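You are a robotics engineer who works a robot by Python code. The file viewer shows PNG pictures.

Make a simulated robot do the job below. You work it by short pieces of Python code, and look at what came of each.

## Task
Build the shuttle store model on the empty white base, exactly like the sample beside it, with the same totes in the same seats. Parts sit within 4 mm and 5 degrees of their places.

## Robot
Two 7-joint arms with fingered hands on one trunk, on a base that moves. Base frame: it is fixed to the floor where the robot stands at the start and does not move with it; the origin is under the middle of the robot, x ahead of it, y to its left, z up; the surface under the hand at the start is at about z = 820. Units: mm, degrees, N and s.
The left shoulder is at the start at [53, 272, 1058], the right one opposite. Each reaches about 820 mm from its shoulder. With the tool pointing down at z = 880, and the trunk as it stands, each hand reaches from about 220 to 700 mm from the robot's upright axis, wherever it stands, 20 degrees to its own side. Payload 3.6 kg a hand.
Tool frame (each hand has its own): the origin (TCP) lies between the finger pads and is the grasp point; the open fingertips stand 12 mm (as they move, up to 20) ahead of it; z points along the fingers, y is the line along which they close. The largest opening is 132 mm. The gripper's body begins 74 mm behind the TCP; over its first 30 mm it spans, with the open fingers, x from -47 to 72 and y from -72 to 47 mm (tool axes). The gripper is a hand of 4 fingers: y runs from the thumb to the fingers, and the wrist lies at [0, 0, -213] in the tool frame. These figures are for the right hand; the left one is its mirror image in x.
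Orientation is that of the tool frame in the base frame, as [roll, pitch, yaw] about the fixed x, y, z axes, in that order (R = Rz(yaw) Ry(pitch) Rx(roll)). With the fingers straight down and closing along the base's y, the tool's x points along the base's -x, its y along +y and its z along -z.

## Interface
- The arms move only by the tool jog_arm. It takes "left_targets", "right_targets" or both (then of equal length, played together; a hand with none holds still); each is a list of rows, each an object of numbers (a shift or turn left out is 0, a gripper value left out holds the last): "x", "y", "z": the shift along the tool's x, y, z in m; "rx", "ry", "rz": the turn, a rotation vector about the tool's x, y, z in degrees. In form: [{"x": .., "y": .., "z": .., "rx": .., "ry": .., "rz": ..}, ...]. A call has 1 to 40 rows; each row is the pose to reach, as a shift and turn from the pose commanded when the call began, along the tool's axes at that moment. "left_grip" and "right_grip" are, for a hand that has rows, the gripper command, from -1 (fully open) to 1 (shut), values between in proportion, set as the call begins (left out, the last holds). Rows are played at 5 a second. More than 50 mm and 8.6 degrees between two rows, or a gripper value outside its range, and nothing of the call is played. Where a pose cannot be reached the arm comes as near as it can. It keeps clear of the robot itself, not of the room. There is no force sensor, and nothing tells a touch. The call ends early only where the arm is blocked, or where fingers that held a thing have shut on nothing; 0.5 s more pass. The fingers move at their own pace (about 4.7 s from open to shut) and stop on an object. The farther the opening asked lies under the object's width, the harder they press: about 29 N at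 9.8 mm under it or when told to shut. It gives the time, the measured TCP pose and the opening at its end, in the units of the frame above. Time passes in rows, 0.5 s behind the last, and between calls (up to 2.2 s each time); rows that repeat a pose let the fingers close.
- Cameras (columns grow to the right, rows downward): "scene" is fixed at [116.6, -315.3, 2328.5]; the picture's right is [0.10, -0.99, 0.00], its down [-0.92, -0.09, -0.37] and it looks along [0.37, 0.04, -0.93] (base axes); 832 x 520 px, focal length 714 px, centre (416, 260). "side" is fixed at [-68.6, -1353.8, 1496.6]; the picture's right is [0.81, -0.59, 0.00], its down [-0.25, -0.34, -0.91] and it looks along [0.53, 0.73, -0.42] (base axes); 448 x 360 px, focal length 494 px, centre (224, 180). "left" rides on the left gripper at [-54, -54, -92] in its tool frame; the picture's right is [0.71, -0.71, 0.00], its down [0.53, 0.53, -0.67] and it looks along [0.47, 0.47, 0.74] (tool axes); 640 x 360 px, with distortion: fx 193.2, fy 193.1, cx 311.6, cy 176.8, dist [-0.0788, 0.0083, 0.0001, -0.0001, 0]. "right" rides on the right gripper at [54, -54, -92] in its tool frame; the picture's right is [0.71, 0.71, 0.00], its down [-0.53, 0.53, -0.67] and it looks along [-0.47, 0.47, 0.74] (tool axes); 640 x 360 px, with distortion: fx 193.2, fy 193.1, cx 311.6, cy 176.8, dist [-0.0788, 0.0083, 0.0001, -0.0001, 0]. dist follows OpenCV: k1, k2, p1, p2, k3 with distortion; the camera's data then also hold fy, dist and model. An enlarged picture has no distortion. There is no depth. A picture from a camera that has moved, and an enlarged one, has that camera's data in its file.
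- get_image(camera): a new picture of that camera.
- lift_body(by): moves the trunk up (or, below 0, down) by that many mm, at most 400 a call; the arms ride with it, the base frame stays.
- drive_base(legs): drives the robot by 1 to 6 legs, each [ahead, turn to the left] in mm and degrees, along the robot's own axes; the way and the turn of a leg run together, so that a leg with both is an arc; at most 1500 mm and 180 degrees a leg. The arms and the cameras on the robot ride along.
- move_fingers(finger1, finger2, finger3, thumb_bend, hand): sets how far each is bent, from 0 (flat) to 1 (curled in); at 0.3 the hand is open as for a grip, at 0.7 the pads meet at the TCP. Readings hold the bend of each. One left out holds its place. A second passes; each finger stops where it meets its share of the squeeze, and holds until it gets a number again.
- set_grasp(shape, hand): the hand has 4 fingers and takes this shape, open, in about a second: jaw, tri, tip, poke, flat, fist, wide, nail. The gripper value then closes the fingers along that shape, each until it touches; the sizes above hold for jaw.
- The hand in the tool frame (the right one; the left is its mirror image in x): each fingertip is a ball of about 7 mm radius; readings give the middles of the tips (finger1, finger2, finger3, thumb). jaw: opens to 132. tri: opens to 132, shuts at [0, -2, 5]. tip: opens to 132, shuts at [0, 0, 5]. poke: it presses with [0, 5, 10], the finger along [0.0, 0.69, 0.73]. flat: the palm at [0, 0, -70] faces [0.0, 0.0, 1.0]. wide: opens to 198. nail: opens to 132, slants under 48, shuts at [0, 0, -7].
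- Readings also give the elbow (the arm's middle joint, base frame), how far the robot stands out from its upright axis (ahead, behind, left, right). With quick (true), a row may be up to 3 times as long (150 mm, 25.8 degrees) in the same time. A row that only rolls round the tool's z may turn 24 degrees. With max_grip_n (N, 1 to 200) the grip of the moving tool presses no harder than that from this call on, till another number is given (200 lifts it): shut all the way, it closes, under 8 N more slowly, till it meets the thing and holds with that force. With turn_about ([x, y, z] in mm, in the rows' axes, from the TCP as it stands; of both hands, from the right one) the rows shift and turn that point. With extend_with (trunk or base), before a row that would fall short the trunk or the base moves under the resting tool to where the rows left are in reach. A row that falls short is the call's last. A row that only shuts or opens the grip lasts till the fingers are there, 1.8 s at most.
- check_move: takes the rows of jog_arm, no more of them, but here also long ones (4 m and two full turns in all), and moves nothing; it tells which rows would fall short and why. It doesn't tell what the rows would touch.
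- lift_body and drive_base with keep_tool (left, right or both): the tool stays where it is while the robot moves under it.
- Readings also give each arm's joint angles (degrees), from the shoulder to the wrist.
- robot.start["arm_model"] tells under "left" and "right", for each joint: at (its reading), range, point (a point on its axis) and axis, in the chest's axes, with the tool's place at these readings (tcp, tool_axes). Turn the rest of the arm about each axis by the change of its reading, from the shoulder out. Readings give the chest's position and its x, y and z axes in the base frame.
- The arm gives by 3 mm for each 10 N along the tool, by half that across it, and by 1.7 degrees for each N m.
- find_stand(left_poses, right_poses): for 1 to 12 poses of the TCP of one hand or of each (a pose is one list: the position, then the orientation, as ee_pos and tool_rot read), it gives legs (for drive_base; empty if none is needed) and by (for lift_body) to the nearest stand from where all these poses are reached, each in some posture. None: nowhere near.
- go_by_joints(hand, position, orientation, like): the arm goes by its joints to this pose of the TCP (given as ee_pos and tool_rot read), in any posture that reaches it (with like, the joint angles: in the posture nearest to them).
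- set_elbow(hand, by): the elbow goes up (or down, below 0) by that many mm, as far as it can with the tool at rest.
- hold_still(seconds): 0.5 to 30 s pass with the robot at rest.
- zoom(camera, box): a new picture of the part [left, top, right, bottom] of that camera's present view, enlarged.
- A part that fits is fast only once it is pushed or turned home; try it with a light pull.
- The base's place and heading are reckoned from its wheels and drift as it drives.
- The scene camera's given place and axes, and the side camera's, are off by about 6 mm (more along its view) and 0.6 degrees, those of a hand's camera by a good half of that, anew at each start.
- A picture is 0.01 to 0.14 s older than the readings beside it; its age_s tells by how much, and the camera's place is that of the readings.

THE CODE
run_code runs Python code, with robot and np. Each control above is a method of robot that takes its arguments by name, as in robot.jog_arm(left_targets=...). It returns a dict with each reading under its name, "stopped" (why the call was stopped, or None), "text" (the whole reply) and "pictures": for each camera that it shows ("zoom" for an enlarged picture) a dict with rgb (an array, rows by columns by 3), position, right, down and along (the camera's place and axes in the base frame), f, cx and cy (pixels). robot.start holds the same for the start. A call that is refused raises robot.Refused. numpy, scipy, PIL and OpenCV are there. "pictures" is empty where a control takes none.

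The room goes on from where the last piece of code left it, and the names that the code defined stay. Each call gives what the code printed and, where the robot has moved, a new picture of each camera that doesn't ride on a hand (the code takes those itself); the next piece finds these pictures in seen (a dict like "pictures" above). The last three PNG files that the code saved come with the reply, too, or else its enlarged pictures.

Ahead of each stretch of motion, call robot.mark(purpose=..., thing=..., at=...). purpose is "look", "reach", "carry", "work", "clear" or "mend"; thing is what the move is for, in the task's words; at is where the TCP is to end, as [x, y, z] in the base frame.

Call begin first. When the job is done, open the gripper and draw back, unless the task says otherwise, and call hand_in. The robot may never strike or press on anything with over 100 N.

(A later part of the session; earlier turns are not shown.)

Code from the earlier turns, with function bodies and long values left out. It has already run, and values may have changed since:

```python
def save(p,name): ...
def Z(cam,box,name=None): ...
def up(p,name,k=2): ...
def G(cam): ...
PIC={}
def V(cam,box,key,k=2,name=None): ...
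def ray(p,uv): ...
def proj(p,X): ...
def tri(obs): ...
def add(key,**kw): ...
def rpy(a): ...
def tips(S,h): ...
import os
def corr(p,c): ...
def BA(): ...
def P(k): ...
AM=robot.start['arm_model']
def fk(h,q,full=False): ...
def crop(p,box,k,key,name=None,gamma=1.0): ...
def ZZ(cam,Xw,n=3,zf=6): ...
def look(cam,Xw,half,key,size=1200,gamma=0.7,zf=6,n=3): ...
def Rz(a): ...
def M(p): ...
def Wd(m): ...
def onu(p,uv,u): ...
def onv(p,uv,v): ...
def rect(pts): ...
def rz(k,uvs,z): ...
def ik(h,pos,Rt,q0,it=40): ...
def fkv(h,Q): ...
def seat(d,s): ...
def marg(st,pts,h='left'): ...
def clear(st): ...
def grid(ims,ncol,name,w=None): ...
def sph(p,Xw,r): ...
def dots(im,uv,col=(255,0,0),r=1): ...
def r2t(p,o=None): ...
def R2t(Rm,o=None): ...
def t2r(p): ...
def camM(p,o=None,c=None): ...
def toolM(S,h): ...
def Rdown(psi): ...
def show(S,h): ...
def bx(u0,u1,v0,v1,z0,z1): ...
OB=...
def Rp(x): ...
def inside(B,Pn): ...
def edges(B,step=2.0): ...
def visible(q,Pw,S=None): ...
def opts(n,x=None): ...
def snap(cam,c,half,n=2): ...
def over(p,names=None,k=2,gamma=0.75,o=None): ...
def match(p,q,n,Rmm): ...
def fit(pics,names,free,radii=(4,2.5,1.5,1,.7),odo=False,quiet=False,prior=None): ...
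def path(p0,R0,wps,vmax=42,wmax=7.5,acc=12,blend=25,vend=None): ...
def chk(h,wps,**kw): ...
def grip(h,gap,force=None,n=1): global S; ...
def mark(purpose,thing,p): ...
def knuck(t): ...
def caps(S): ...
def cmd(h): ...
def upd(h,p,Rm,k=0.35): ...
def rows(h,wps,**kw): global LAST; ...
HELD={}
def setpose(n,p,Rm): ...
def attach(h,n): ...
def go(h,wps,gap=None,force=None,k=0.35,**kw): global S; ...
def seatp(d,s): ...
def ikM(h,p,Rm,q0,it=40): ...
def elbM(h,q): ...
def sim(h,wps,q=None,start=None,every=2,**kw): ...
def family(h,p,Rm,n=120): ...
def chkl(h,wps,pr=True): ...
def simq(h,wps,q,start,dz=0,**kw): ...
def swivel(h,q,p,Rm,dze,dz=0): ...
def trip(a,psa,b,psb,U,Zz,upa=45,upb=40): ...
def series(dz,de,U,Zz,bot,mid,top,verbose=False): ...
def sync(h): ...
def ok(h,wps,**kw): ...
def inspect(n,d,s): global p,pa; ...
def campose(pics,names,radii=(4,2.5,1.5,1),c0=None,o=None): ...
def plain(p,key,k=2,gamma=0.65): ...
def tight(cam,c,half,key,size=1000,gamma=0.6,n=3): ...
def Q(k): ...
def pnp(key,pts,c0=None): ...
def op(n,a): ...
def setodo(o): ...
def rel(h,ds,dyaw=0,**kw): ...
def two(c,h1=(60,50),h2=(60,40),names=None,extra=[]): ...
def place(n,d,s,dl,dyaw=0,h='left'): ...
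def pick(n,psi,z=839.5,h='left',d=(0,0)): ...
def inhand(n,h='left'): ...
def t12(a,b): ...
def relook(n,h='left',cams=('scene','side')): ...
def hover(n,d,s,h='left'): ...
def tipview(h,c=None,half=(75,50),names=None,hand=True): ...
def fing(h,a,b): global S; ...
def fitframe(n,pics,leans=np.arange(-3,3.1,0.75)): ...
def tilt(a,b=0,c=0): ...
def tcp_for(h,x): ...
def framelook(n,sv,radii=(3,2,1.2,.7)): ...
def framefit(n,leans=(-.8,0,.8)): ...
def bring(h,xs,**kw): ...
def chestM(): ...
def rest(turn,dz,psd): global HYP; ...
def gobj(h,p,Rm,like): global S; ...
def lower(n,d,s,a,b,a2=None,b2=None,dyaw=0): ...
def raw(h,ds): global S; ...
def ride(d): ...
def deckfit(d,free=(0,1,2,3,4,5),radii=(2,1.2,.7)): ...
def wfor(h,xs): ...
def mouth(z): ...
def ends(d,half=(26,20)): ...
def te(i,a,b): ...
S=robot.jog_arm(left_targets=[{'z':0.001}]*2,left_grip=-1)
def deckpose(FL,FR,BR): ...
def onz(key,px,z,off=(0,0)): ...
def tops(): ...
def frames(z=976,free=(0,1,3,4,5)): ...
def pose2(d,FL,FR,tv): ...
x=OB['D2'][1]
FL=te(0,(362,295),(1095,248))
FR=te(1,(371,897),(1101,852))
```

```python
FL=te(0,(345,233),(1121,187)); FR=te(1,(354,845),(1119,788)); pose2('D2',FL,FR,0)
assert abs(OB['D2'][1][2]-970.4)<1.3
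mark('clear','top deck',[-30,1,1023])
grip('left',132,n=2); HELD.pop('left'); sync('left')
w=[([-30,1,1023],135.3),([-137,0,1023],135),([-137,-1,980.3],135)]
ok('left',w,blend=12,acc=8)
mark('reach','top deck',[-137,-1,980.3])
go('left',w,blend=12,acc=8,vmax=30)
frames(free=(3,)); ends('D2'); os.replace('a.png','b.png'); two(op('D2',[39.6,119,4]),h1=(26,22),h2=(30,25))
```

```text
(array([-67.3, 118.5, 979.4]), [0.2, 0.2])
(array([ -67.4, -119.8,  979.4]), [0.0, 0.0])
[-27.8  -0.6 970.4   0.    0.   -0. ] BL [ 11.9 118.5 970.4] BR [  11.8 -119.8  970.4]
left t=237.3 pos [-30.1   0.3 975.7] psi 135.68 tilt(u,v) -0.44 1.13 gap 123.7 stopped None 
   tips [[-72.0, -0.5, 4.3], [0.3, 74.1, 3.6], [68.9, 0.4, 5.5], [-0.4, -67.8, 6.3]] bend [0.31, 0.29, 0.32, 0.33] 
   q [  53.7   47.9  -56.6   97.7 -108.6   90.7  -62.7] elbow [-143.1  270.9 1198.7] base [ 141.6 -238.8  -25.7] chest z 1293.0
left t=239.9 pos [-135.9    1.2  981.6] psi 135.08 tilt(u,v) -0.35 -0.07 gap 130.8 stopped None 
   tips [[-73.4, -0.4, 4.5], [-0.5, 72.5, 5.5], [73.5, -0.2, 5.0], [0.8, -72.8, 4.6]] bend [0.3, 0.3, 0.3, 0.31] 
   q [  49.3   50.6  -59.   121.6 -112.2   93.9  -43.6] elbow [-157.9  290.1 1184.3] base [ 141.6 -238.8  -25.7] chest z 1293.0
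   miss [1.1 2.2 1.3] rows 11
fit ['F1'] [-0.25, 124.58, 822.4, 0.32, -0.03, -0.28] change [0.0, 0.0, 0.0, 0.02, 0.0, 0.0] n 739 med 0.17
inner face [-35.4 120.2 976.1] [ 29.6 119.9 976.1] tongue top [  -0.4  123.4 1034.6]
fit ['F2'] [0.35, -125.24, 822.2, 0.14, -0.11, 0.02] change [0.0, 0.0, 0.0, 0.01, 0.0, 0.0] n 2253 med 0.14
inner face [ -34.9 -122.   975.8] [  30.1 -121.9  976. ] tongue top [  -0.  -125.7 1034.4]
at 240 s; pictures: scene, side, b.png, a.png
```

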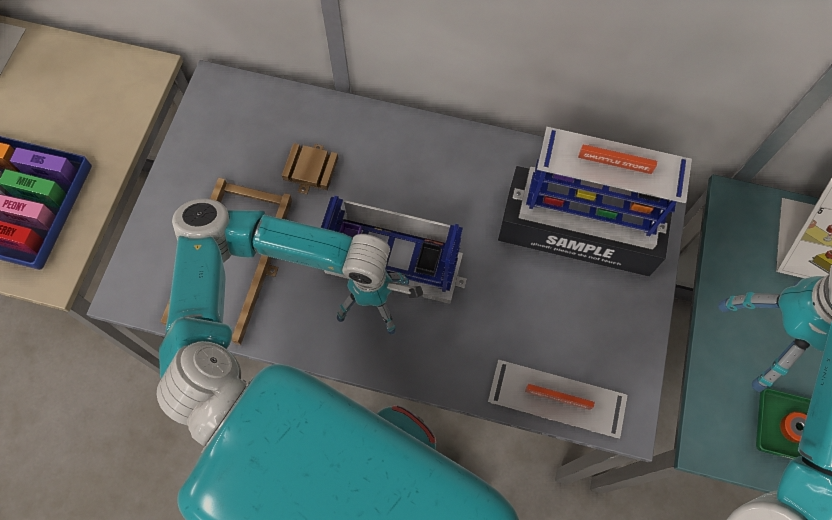

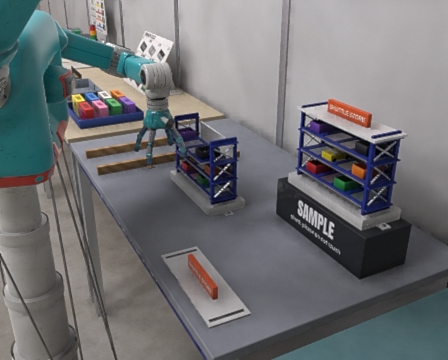

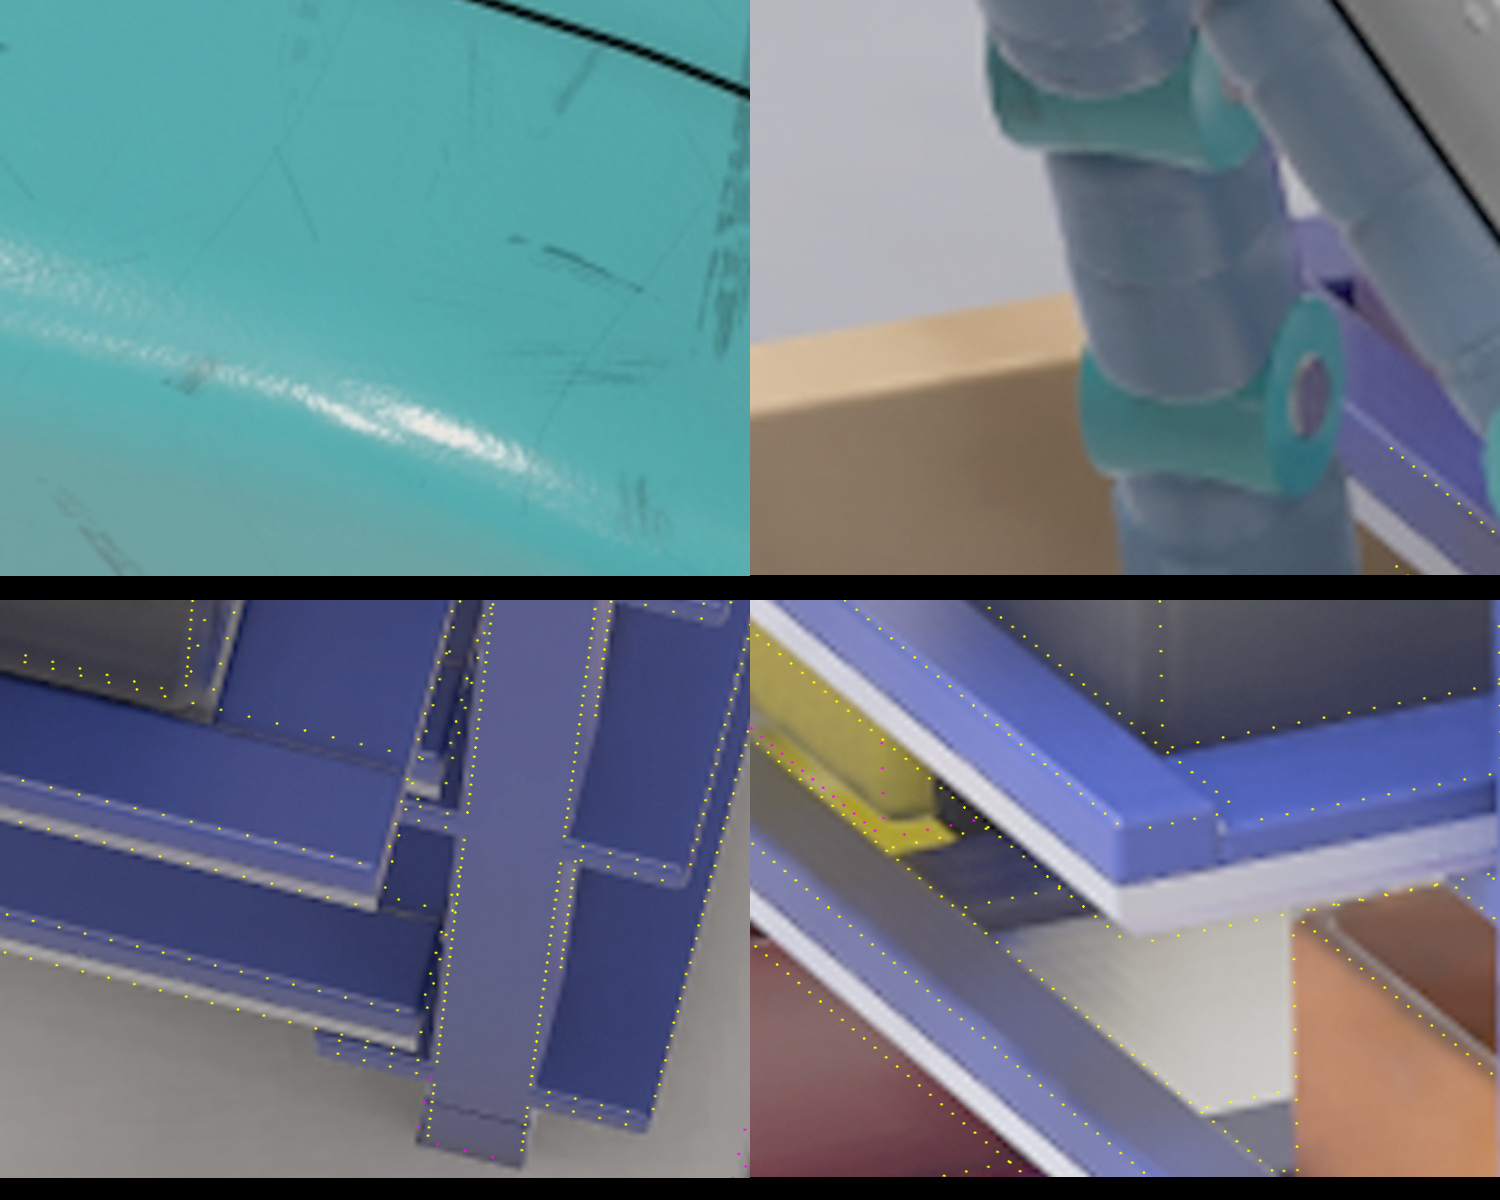

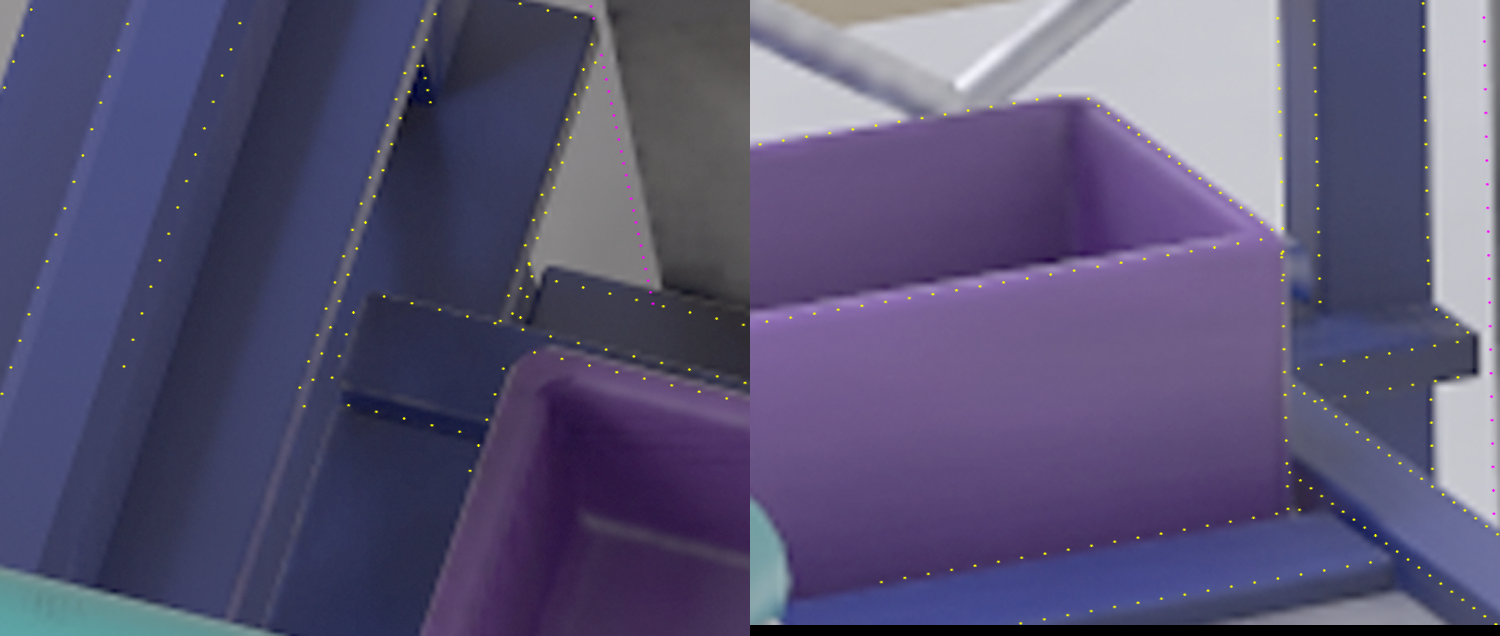

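```python
mark('work','top deck',[-98.5,1,980.5])
raw('left',[(2,0,-.3),(7,0,-.7),(12,0,-1),(17,0,-1),(21.5,0,-1),(24.5,0,-1),(25.5,0,-1)])
OB['D2'][1][:2]=[-12,-.8]; ride('D2')
frames(free=(3,)); ends('D2'); os.replace('a.png','b.png'); two(op('D2',[39.6,119,4]),h1=(26,22),h2=(30,25))
```

```text
left t=241.6 pos [-111.5    1.2  980.3] psi 135.08 tilt(u,v) -0.35 -0.07 gap 130.8 stopped None 
   tips [[-73.4, -0.4, 4.5], [-0.5, 72.5, 5.5], [73.5, -0.2, 5.0], [0.8, -72.8, 4.6]] bend [0.3, 0.3, 0.3, 0.31] 
   q [  49.5   50.1  -57.7  116.6 -111.9   93.4  -48.3] elbow [-154.3  288.2 1185.1] base [ 141.6 -238.8  -25.7] chest z 1294.7
fit ['F1'] [-0.25, 124.58, 822.4, 0.36, -0.03, -0.28] change [0.0, 0.0, 0.0, 0.05, 0.0, 0.0] n 488 med 0.21
inner face [-35.4 120.1 976.1] [ 29.6 119.8 976.1] tongue top [  -0.4  123.3 1034.6]
fit ['F2'] [0.35, -125.24, 822.2, 0.13, -0.11, 0.02] change [0.0, 0.0, 0.0, 0.0, 0.0, 0.0] n 2226 med 0.14
inner face [ -34.9 -122.   975.8] [  30.1 -121.9  976. ] tongue top [  -0.  -125.7 1034.4]
at 242 s; pictures: scene, side, b.png, a.png
```

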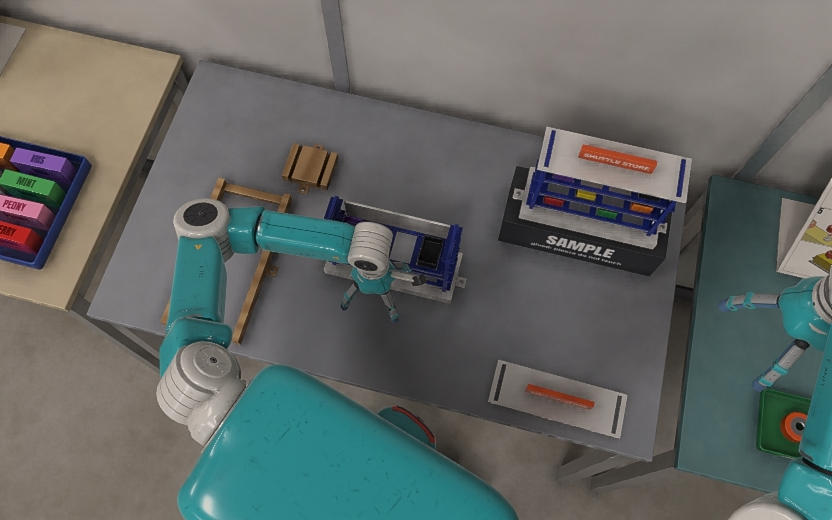

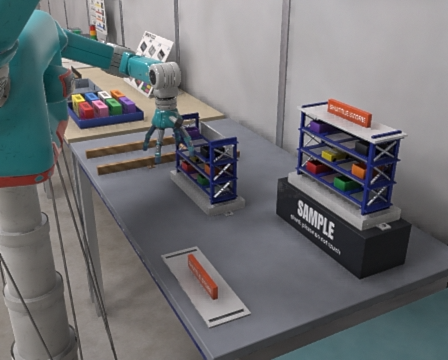

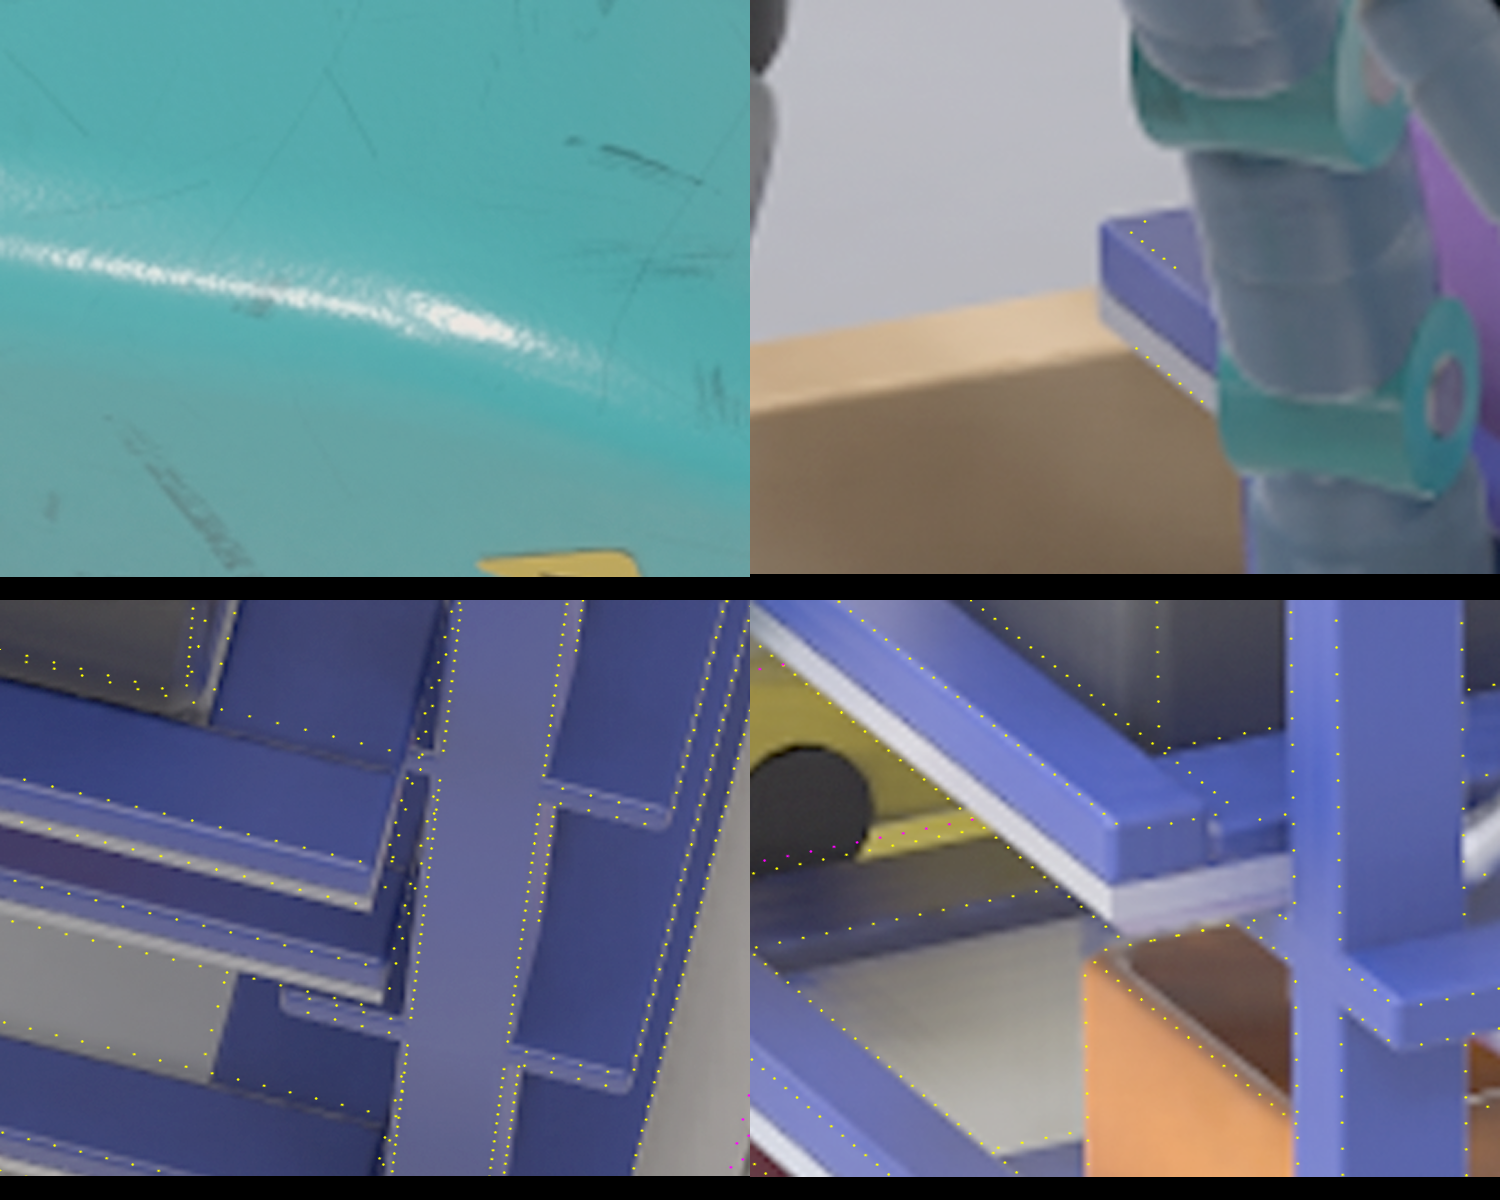

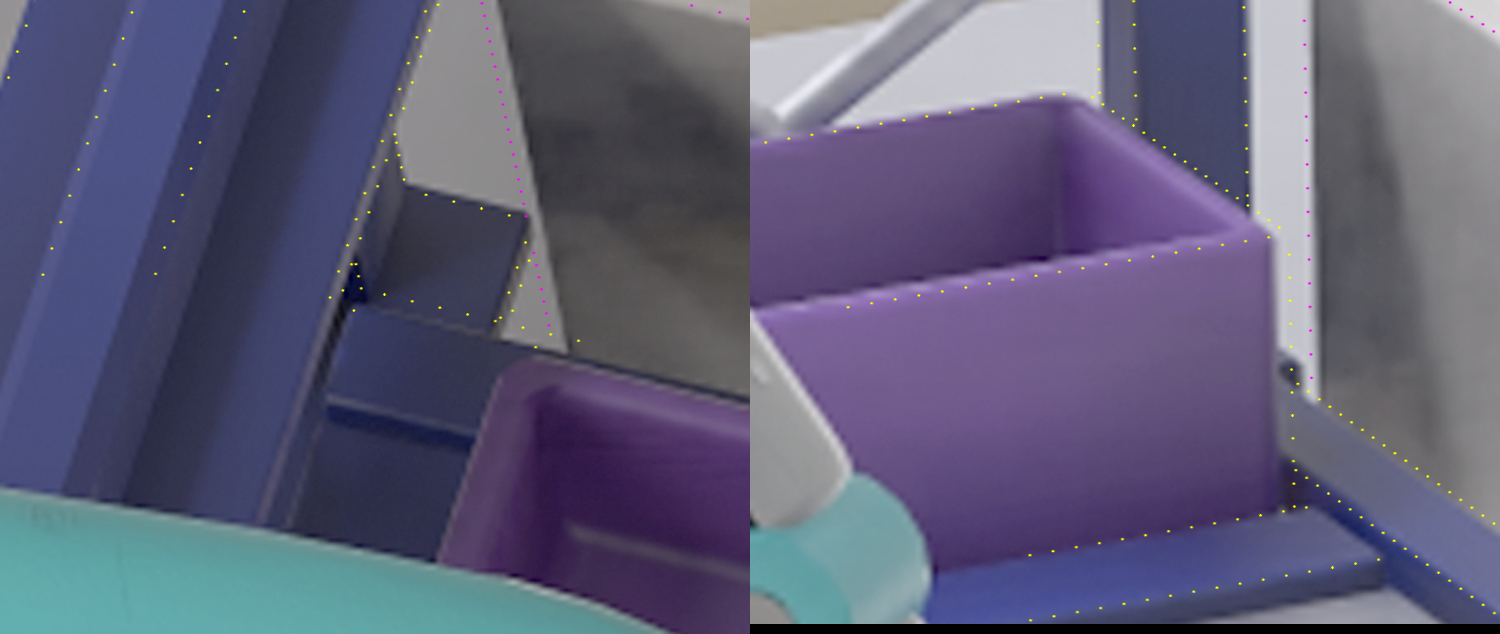

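```python
print('BL',onz('t1',(355,303),979.4),'FL',onz('e0side',(1099,222),979.4,(750,0))); te(1,(373,869),(1111,826))
raw('left',[(1,-.6,0),(2.2,-1.1,0),(4,-1.2,0),(6,-1.2,0),(7,-1.2,0)])
OB['D2'][1][:2]=[-6,-1.2]; ride('D2')
ends('D2'); os.replace('a.png','b.png'); two(op('D2',[39.6,119,4]),h1=(26,22),h2=(30,25))
```

```text
BL [ 26.2 118.8 979.4] FL [-53.1 118.9 979.4]
(array([ -52.2, -119.6,  979.3]), [0.2, 0.2])
left t=242.7 pos [-104.6   -0.6  979.8] psi 135.08 tilt(u,v) -0.35 -0.07 gap 130.8 stopped None 
   tips [[-73.4, -0.4, 4.5], [-0.5, 72.5, 5.5], [73.5, -0.2, 5.0], [0.8, -72.8, 4.6]] bend [0.3, 0.3, 0.3, 0.31] 
   q [  49.9   49.9  -57.6  115.  -111.7   93.1  -49.5] elbow [-152.5  285.5 1188.6] base [ 141.6 -238.8  -25.7] chest z 1294.7
at 243 s; pictures: scene, side, b.png, a.png
```

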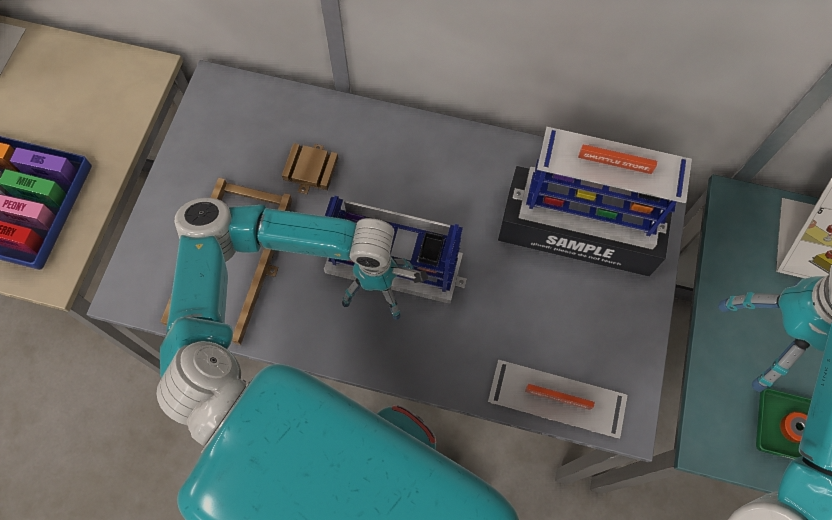

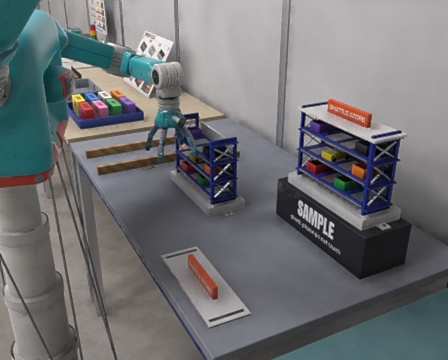

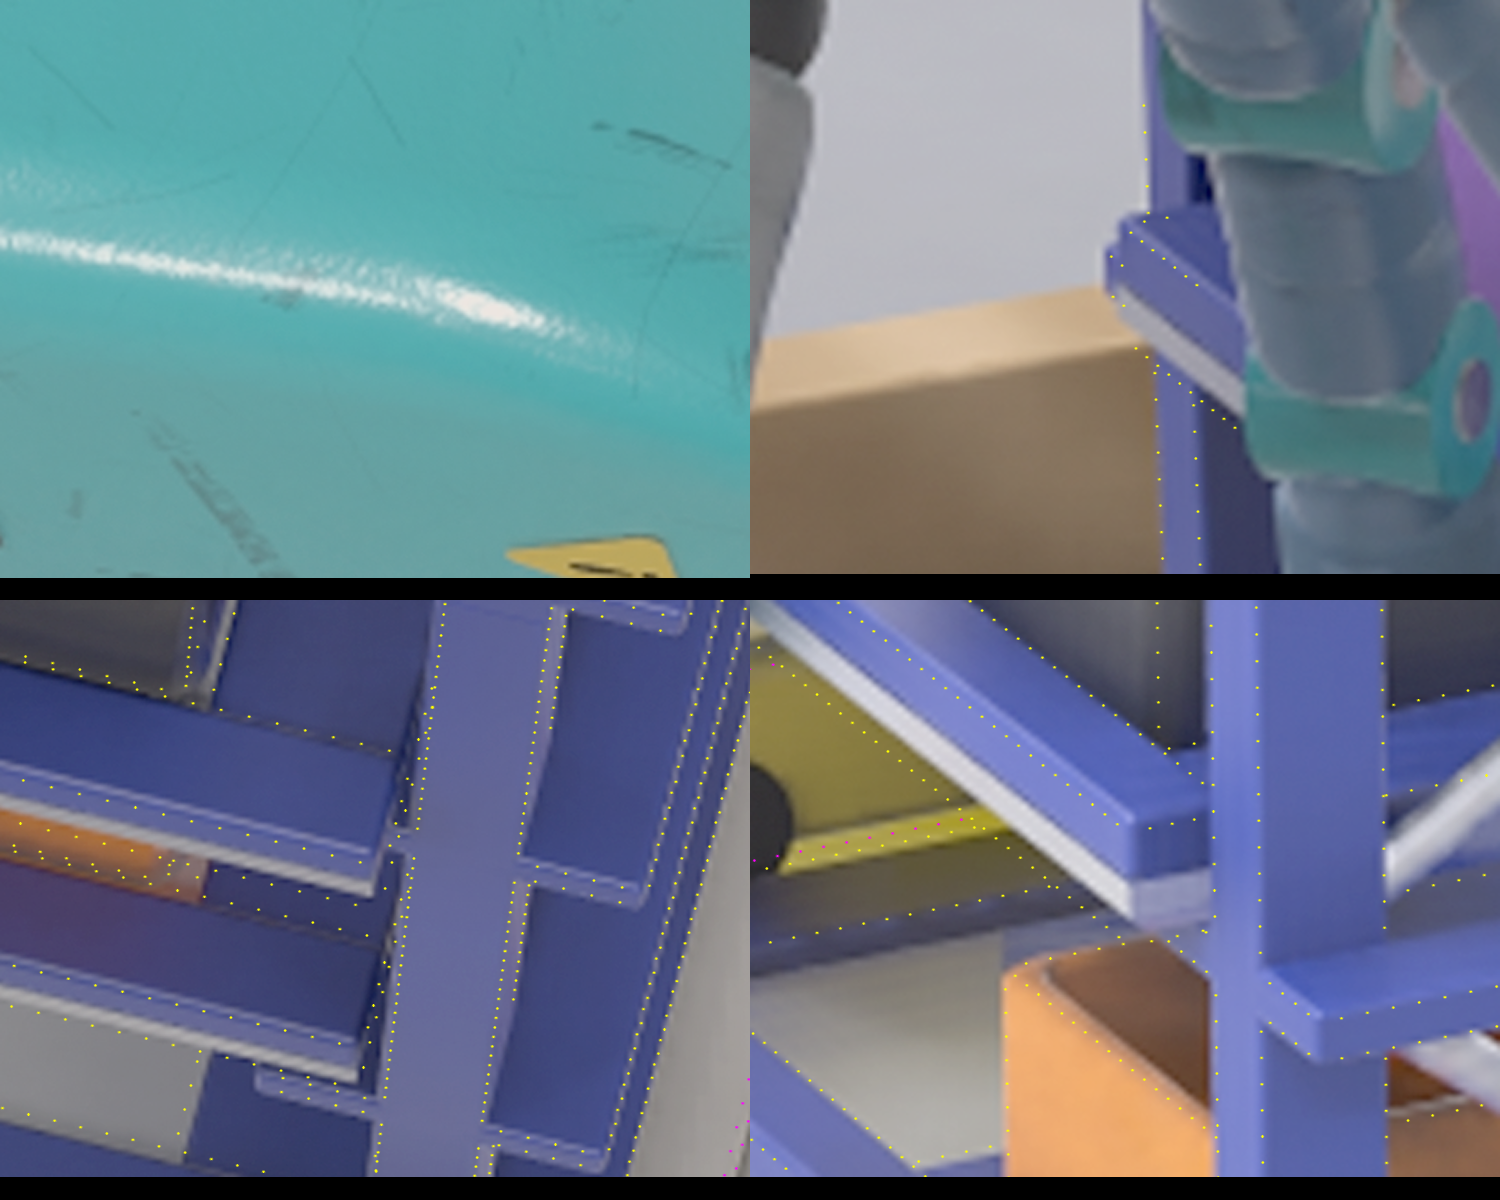

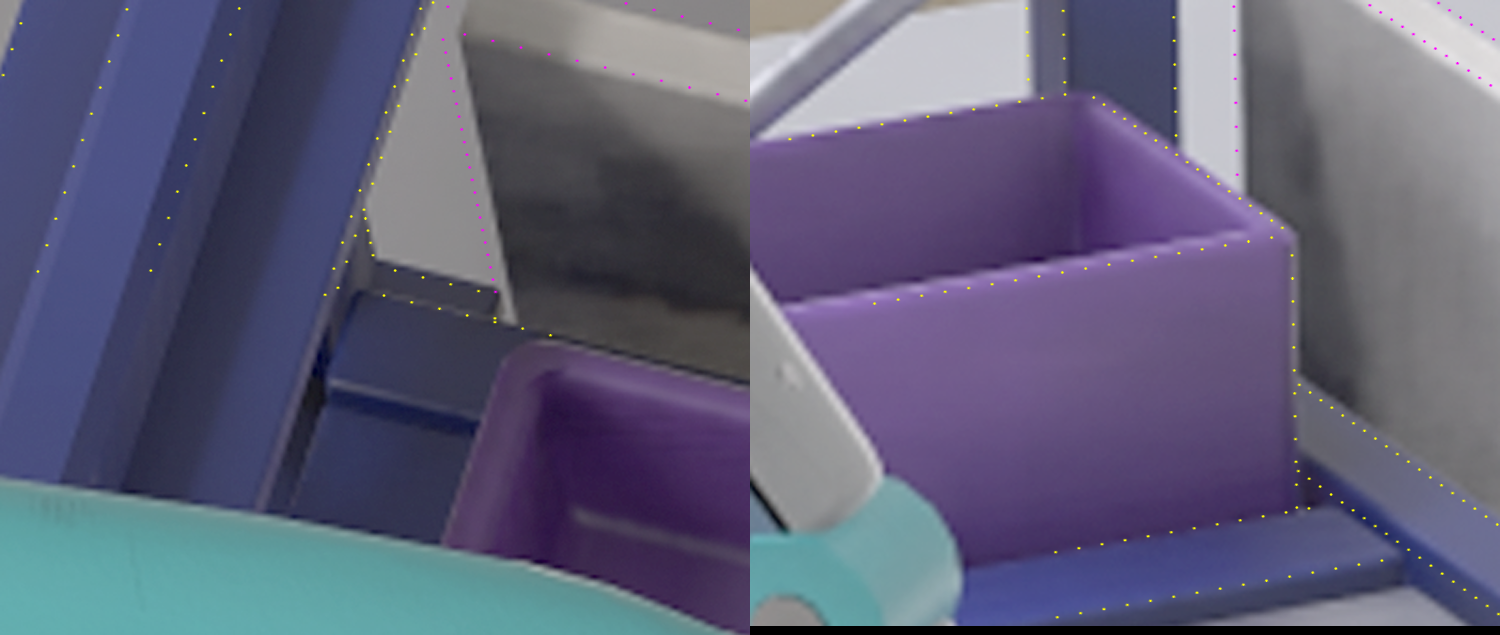

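```python
raw('left',[(2,0,0),(4.3,0,0),(5.5,0,0)])
OB['D2'][1][:2]=[0,-1.1]; ride('D2')
frames(free=(3,)); ends('D2')
show(S,'right')
print(S['text'])
```

```text
left t=243.6 pos [-97.9  -1.1 980. ] psi 135.08 tilt(u,v) -0.35 -0.07 gap 130.8 stopped None 
   tips [[-73.4, -0.4, 4.5], [-0.5, 72.5, 5.5], [73.5, -0.2, 5.0], [0.8, -72.8, 4.6]] bend [0.3, 0.3, 0.3, 0.31] 
   q [  50.2   49.9  -57.5  113.9 -111.4   92.9  -50.5] elbow [-156.   285.2 1191.2] base [ 141.6 -238.8  -25.7] chest z 1294.7
fit ['F1'] [-0.25, 124.58, 822.4, 0.44, -0.03, -0.28] change [0.0, 0.0, 0.0, 0.07, 0.0, 0.0] n 474 med 0.13
inner face [-35.4 119.9 976.1] [ 29.6 119.6 976.1] tongue top [  -0.4  122.9 1034.6]
fit ['F2'] [0.35, -125.24, 822.2, 0.06, -0.11, 0.02] change [0.0, 0.0, 0.0, 0.01, 0.0, 0.0] n 2199 med 0.13
inner face [ -34.9 -121.8  975.8] [  30.1 -121.7  976. ] tongue top [  -0.  -125.5 1034.4]
right t=243.6 pos [-201.9 -569.4 1474.4] psi 163.58 tilt(u,v) 0.04 -0.22 gap 131.8 stopped None 
   tips [[71.6, 0.1, 5.7], [0.8, 71.4, 4.5], [-72.1, 0.5, 5.0], [0.6, -73.1, 4.6]] bend [0.3, 0.3, 0.3, 0.3] 
   q [ 137.4   63.  -111.3   55.8  -52.   115.1  107.6] elbow [-458.7 -551.6 1550.5] base [ 141.6 -238.8  -25.7] chest z 1294.7
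clock: 243.6
left_ee_pos: [587.3, -214.7, 979.7]
left_tool_rot: [-179.8, 0.3, 126.0]
left_finger_gap: 130.8
left_shape: jaw
left_bend: [0.3, 0.3, 0.3, 0.31]
left_fingertips: [[-73.4, -0.4, 4.5], [-0.5, 72.5, 5.5], [73.5, -0.2, 5.0], [0.8, -72.8, 4.6]]
left_joint angles: [50.2, 49.9, -57.5, 113.9, -111.4, 92.9, -50.5]
left_elbow: [575.2, 77.2, 1190.9]
right_ee_pos: [395.0, -759.4, 1474.1]
right_tool_rot: [179.9, 0.2, 154.5]
right_finger_gap: 131.8
right_shape: jaw
right_bend: [0.3, 0.3, 0.3, 0.3]
right_fingertips: [[71.6, 0.1, 5.7], [0.8, 71.4, 4.5], [-72.1, 0.5, 5.0], [0.6, -73.1, 4.6]]
right_joint angles: [137.4, 63.0, -111.3, 55.8, -52.0, 115.1, 107.6]
right_elbow: [144.2, -701.3, 1550.2]
left joints allow a turn about the tool's z of: [120.0, -230.0]
trunk travel left (down, up): [-571.0, 105.0]
robot x, y, heading: [141.6, -238.8, -25.7]
stands out: [533.0, 260.0, 539.0, 492.0]
chest position: [143.6, -237.2, 1294.7]
chest axes: [[0.9028, -0.4301, -0.0034], [0.4301, 0.9028, 0.0], [0.0031, -0.0015, 1.0]]
at 244 s; pictures: scene, side, a.png
```

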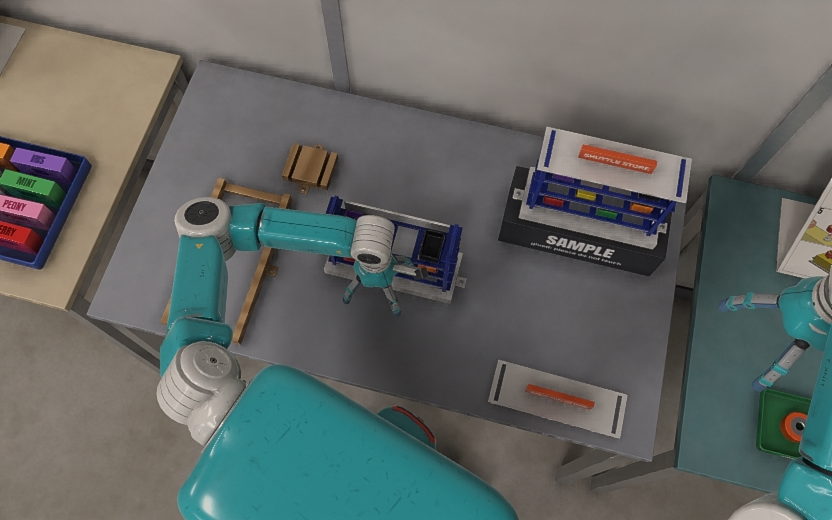

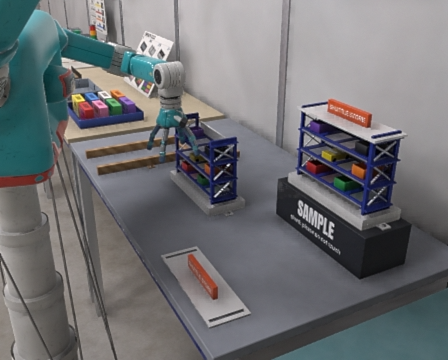

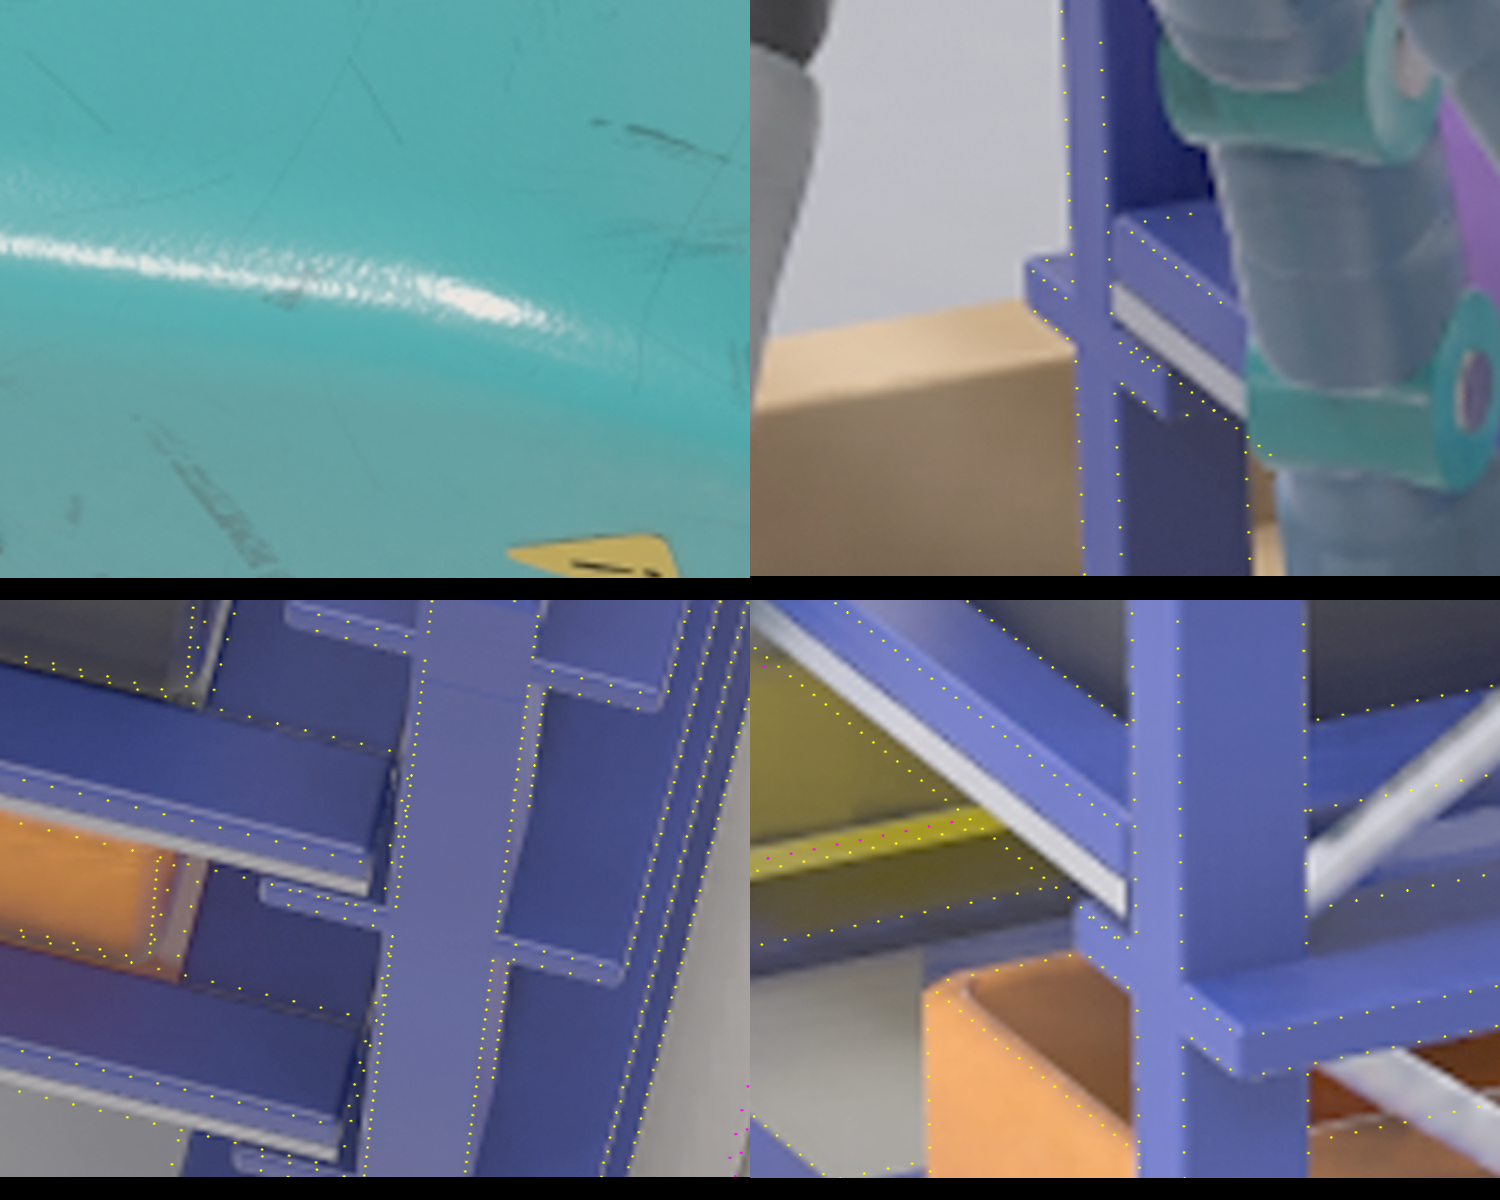

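```python
print(AM['left']['range'])
c=OB['roof'][1][:3]+[0,0,10]
ps=[snap(cam,c+[0,s,0],(90,70)) for cam in('scene','side') for s in(70,-70)]
fit(ps,'roof',(0,1,5),radii=(2,1.2,.7)); grid([over(p,k=750/p['rgb'].shape[1],gamma=1) for p in ps],2,'a.png')
xr=OB['roof'][1]; G_=np.array([xr[0],xr[1],847.])
for turn in(0,-10,-15,-20,-30):
    for dz in(0,-100,-200):
        HYP=(turn,dz)
        q=np.array(S['left_joint angles']); cur=np.array([-160,-100,980.+dz/2])
        q,o=ikM('left',cur,Rdown(135),q,80)
        q1,nf,mg,mx=simq('left',[(G_+[0,0,60],134),(G_,134)],q,(cur,Rdown(135)))
        q2,nf2,mg2,mx2=simq('left',[(G_+[0,0,60],134),([-180,-150,1085],135),([0,0,1085],135),([0,0,1050],135)],q1,(G_,Rdown(134)))
        print(turn,dz,q1.round(),nf,int(mg.min()),elbM('left',q1).round(),'|',q2.round(),nf2,int(mg2.min()),mg2.argmin()+1,elbM('left',q2).round())
HYP=None
```

```text
[[-66.0, 170.0], [-23.0, 147.0], [-147.0, 147.0], [2.0, 144.0], [-164.0, 164.0], [-115.0, 115.0], [-172.0, 172.0]]
fit ['roof'] [-201.93, -412.46, 819.3, 0.0, 0.0, -1.2] change [-0.02, -0.01, 0.0, 0.0, 0.0, -0.01] n 2405 med 0.10
0 0 [  71.  -23.  -81.   26. -110.   66.  -51.] 7 0 [-272.  -81. 1178.] | [ 84.  56. -89.  95. -85.  74. -64.] 6 0 2 [-118.  253. 1340.]
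0 -100 [ 89. -23. -90.  28. -85.  70. -52.] 6 0 [-266. -105. 1145.] | [ 95.  60. -88.  95. -75.  82. -66.] 5 0 2 [-130.  257. 1296.]
0 -200 [103. -23. -90.  24. -71.  79. -55.] 5 0 [-277. -120. 1101.] | [106.  61. -87.  89. -67.  91. -70.] 4 0 2 [-145.  250. 1245.]
-10 0 [ 73. -23. -90.  17. -95.  64. -54.] 4 0 [-273. -130. 1184.] | [ 80.  72. -88. 108. -87.  72. -58.] 3 0 2 [ -89.  261. 1350.]
-10 -100 [  78.  -19.  -64.   28. -115.   81.  -50.] 0 4 [-246. -132. 1116.] | [ 57.  63. -36. 107. -93. 110. -58.] 0 0 6 [ -88.  259. 1167.]
-10 -200 [  86.  -11.  -61.   44. -109.   92.  -42.] 0 7 [-208. -123. 1060.] | [ 77.  69. -46. 101. -79. 111. -58.] 0 0 6 [ -86.  254. 1153.]
-15 0 [  69.  -21.  -67.   16. -119.   69.  -54.] 2 0 [-266. -145. 1175.] | [  42.   70.  -40.  113. -100.   96.  -57.] 1 0 2 [ -87.  275. 1240.]
-15 -100 [  73.   -8.  -65.   45. -117.   85.  -40.] 0 11 [-200. -126. 1099.] | [ 50.  70. -30. 112. -91. 109. -55.] 0 0 6 [ -76.  263. 1169.]
-15 -200 [  82.   -3.  -62.   55. -109.   94.  -35.] 0 7 [-173. -125. 1049.] | [ 71.  78. -42. 107. -77. 111. -55.] 0 0 6 [ -75.  258. 1154.]
-20 0 [  64.  -11.  -67.   33. -123.   74.  -45.] 0 12 [-220. -139. 1155.] | [  31.   75.  -29.  117. -100.   96.  -55.] 0 2 6 [ -80.  277. 1239.]
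-20 -100 [  70.   -0.  -65.   56. -117.   87.  -34.] 0 9 [-167. -126. 1088.] | [ 40.  77. -22. 117. -88. 107. -53.] 0 0 6 [ -68.  268. 1176.]
-20 -200 [  79.    5.  -62.   65. -109.   96.  -29.] 0 7 [-143. -130. 1041.] | [ 64.  86. -35. 112. -74. 110. -53.] 0 0 6 [ -67.  261. 1157.]
-30 0 [  56.    7.  -66.   58. -125.   79.  -31.] 0 3 [-150. -136. 1129.] | [  3.  94. -11. 126. -92.  80. -53.] 0 2 4 [ -66.  278. 1313.]
-30 -100 [  58.   10.  -55.   73. -127.   97.  -27.] 0 0 [-130. -132. 1045.] | [  7.  83.  12. 125. -85. 109. -51.] 0 0 6 [ -59.  267. 1167.]
-30 -200 [  69.   16.  -55.   80. -114.  103.  -20.] 1 0 [-101. -146. 1008.] | [ 33. 116. -17. 119. -60.  93. -60.] 0 0 6 [-100.  270. 1235.]
at 244 s; pictures: a.png
```

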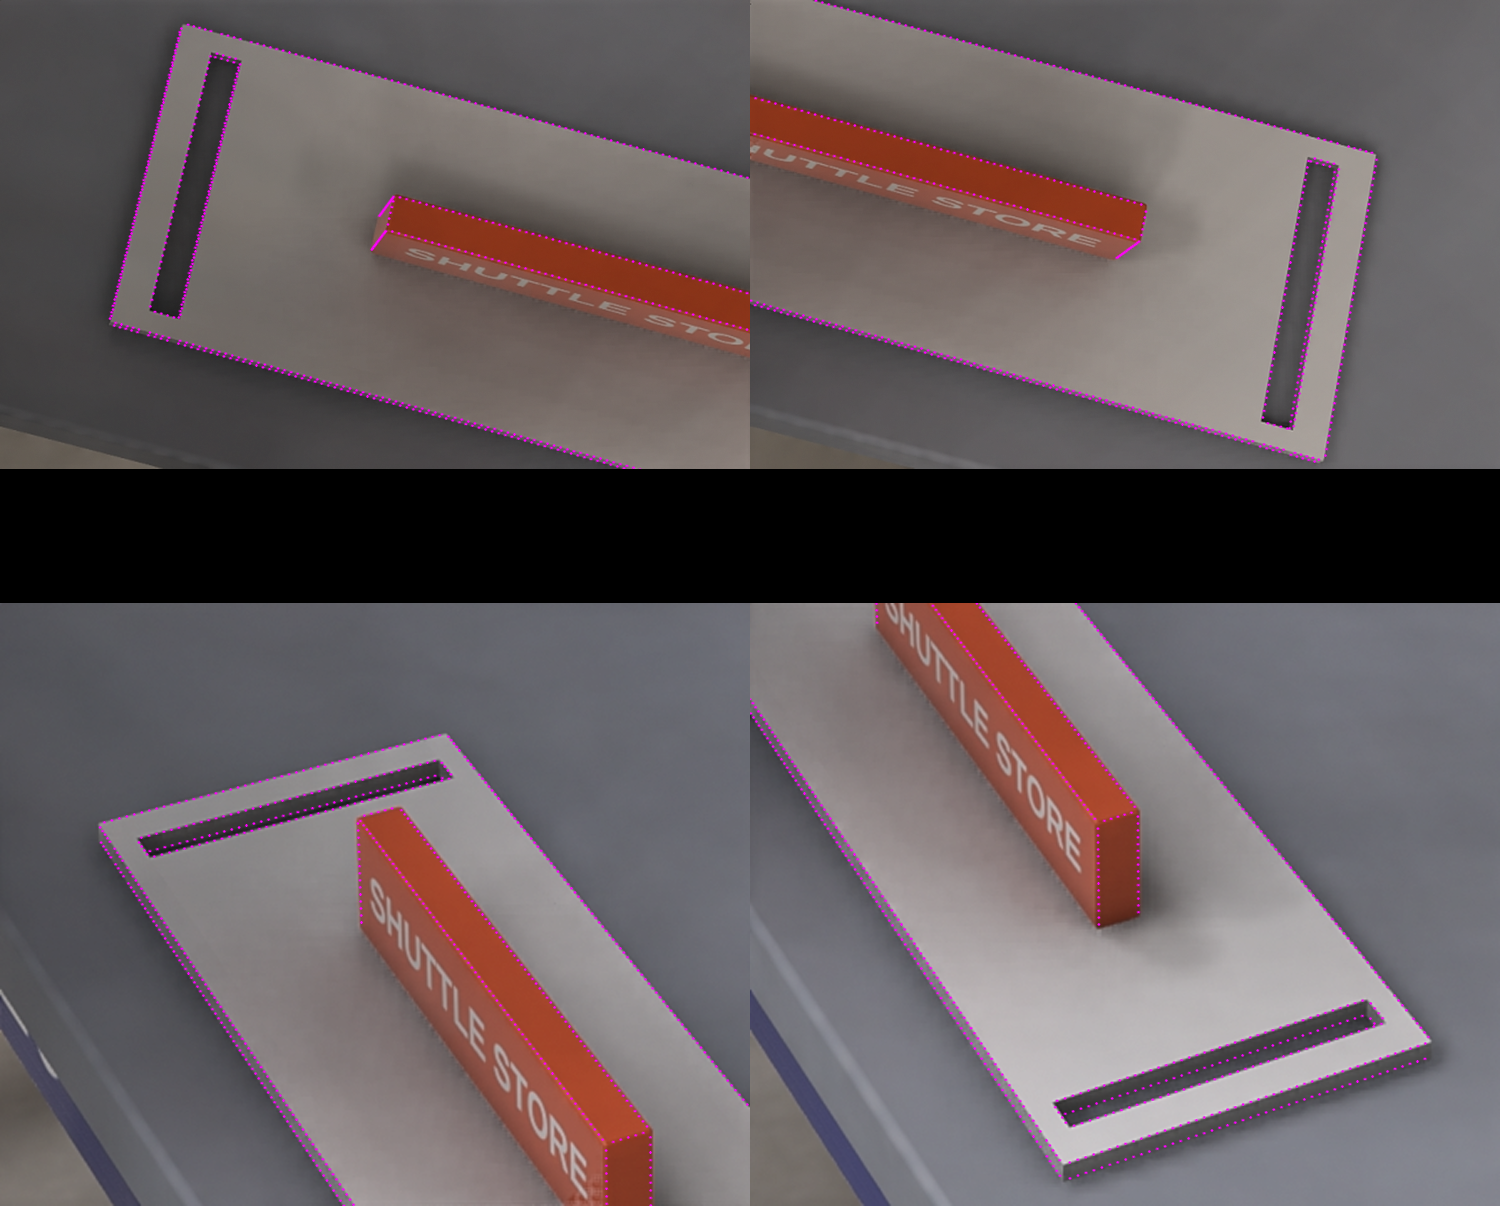

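```python
print({tuple(np.round(p['S']['robot x, y, heading'],0)) for p in PIC.values() if isinstance(p,dict) and 'S' in p})
mark('clear','top deck',[-180,-10,985])
w=[([-180,-10,985],135)]; ok('left',w)
go('left',w,gap=42,force=20)
mark('reach','roof',G_)
S=robot.drive_base(legs=[[0,-25]]); sync('left'); show(S,'left')
print(r2t([*S['robot x, y, heading'][:2],0]))
p,_=toolM(S,'left')
w=[(G_+[0,30,75],133.8),(G_+[0,0,32],133.8)]
chk('left',w); sim('left',w,every=3)
tipview('left',half=(60,45),hand=False)
```

```text
{(np.float64(3.0), np.float64(-1.0), np.float64(-0.0)), (np.float64(142.0), np.float64(-239.0), np.float64(-26.0))}
left t=245.3 pos [-180.5   -8.3  986.4] psi 135.08 tilt(u,v) -0.35 -0.07 gap 45.1 stopped None 
   tips [[-29.0, -0.1, 6.0], [-1.1, 27.6, 5.7], [29.1, 0.3, 5.7], [-0.1, -31.2, 4.9]] bend [0.57, 0.57, 0.56, 0.56] 
   q [  48.2   47.9  -59.9  128.6 -114.    97.4  -35.4] elbow [-159.4  282.7 1173.1] base [ 141.6 -238.8  -25.7] chest z 1294.7
   miss [-0.5  1.7  1.4] rows 6
left t=247.6 pos [-165.8 -155.3  986.5] psi 109.68 tilt(u,v) -0.26 0.12 gap 40.8 stopped None 
   tips [[-27.9, 0.1, 6.3], [0.0, 27.1, 4.7], [29.0, 1.0, 4.1], [0.3, -28.5, 6.5]] bend [0.57, 0.58, 0.57, 0.58] 
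   q [  48.3   47.7  -59.9  128.5 -114.    97.5  -35.3] elbow [ -25.    94.3 1172.5] base [ 158.2 -221.8  -51. ] chest z 1294.4
[-520.5  -75.9    0.3]
11 rows: every row is in reach
left fingertips at the last pose, as now bent (base frame): [[436.0, -628.0, 873.0], [442.0, -589.0, 874.0], [404.0, -582.0, 874.0], [397.0, -621.0, 873.0]]
1 [-167. -161.  985.] True [  49.   46.  -60.  127. -115.   98.  -35.] [ -24.   91. 1171.]
4 [-179. -237.  963.] True [  53.   33.  -63.  111. -118.   97.  -29.] [ -47.   20. 1152.]
7 [-197. -350.  931.] True [  59.   13.  -64.   81. -122.   92.  -26.] [-105.  -76. 1148.]
10 [-202. -409.  884.] True [  62.   -0.  -65.   52. -124.   82.  -33.] [-163. -127. 1152.]
11 [-202. -412.  879.] True [  62.   -2.  -65.   50. -124.   81.  -35.] [-169. -131. 1152.]
at 248 s; pictures: scene, side, a.png
```

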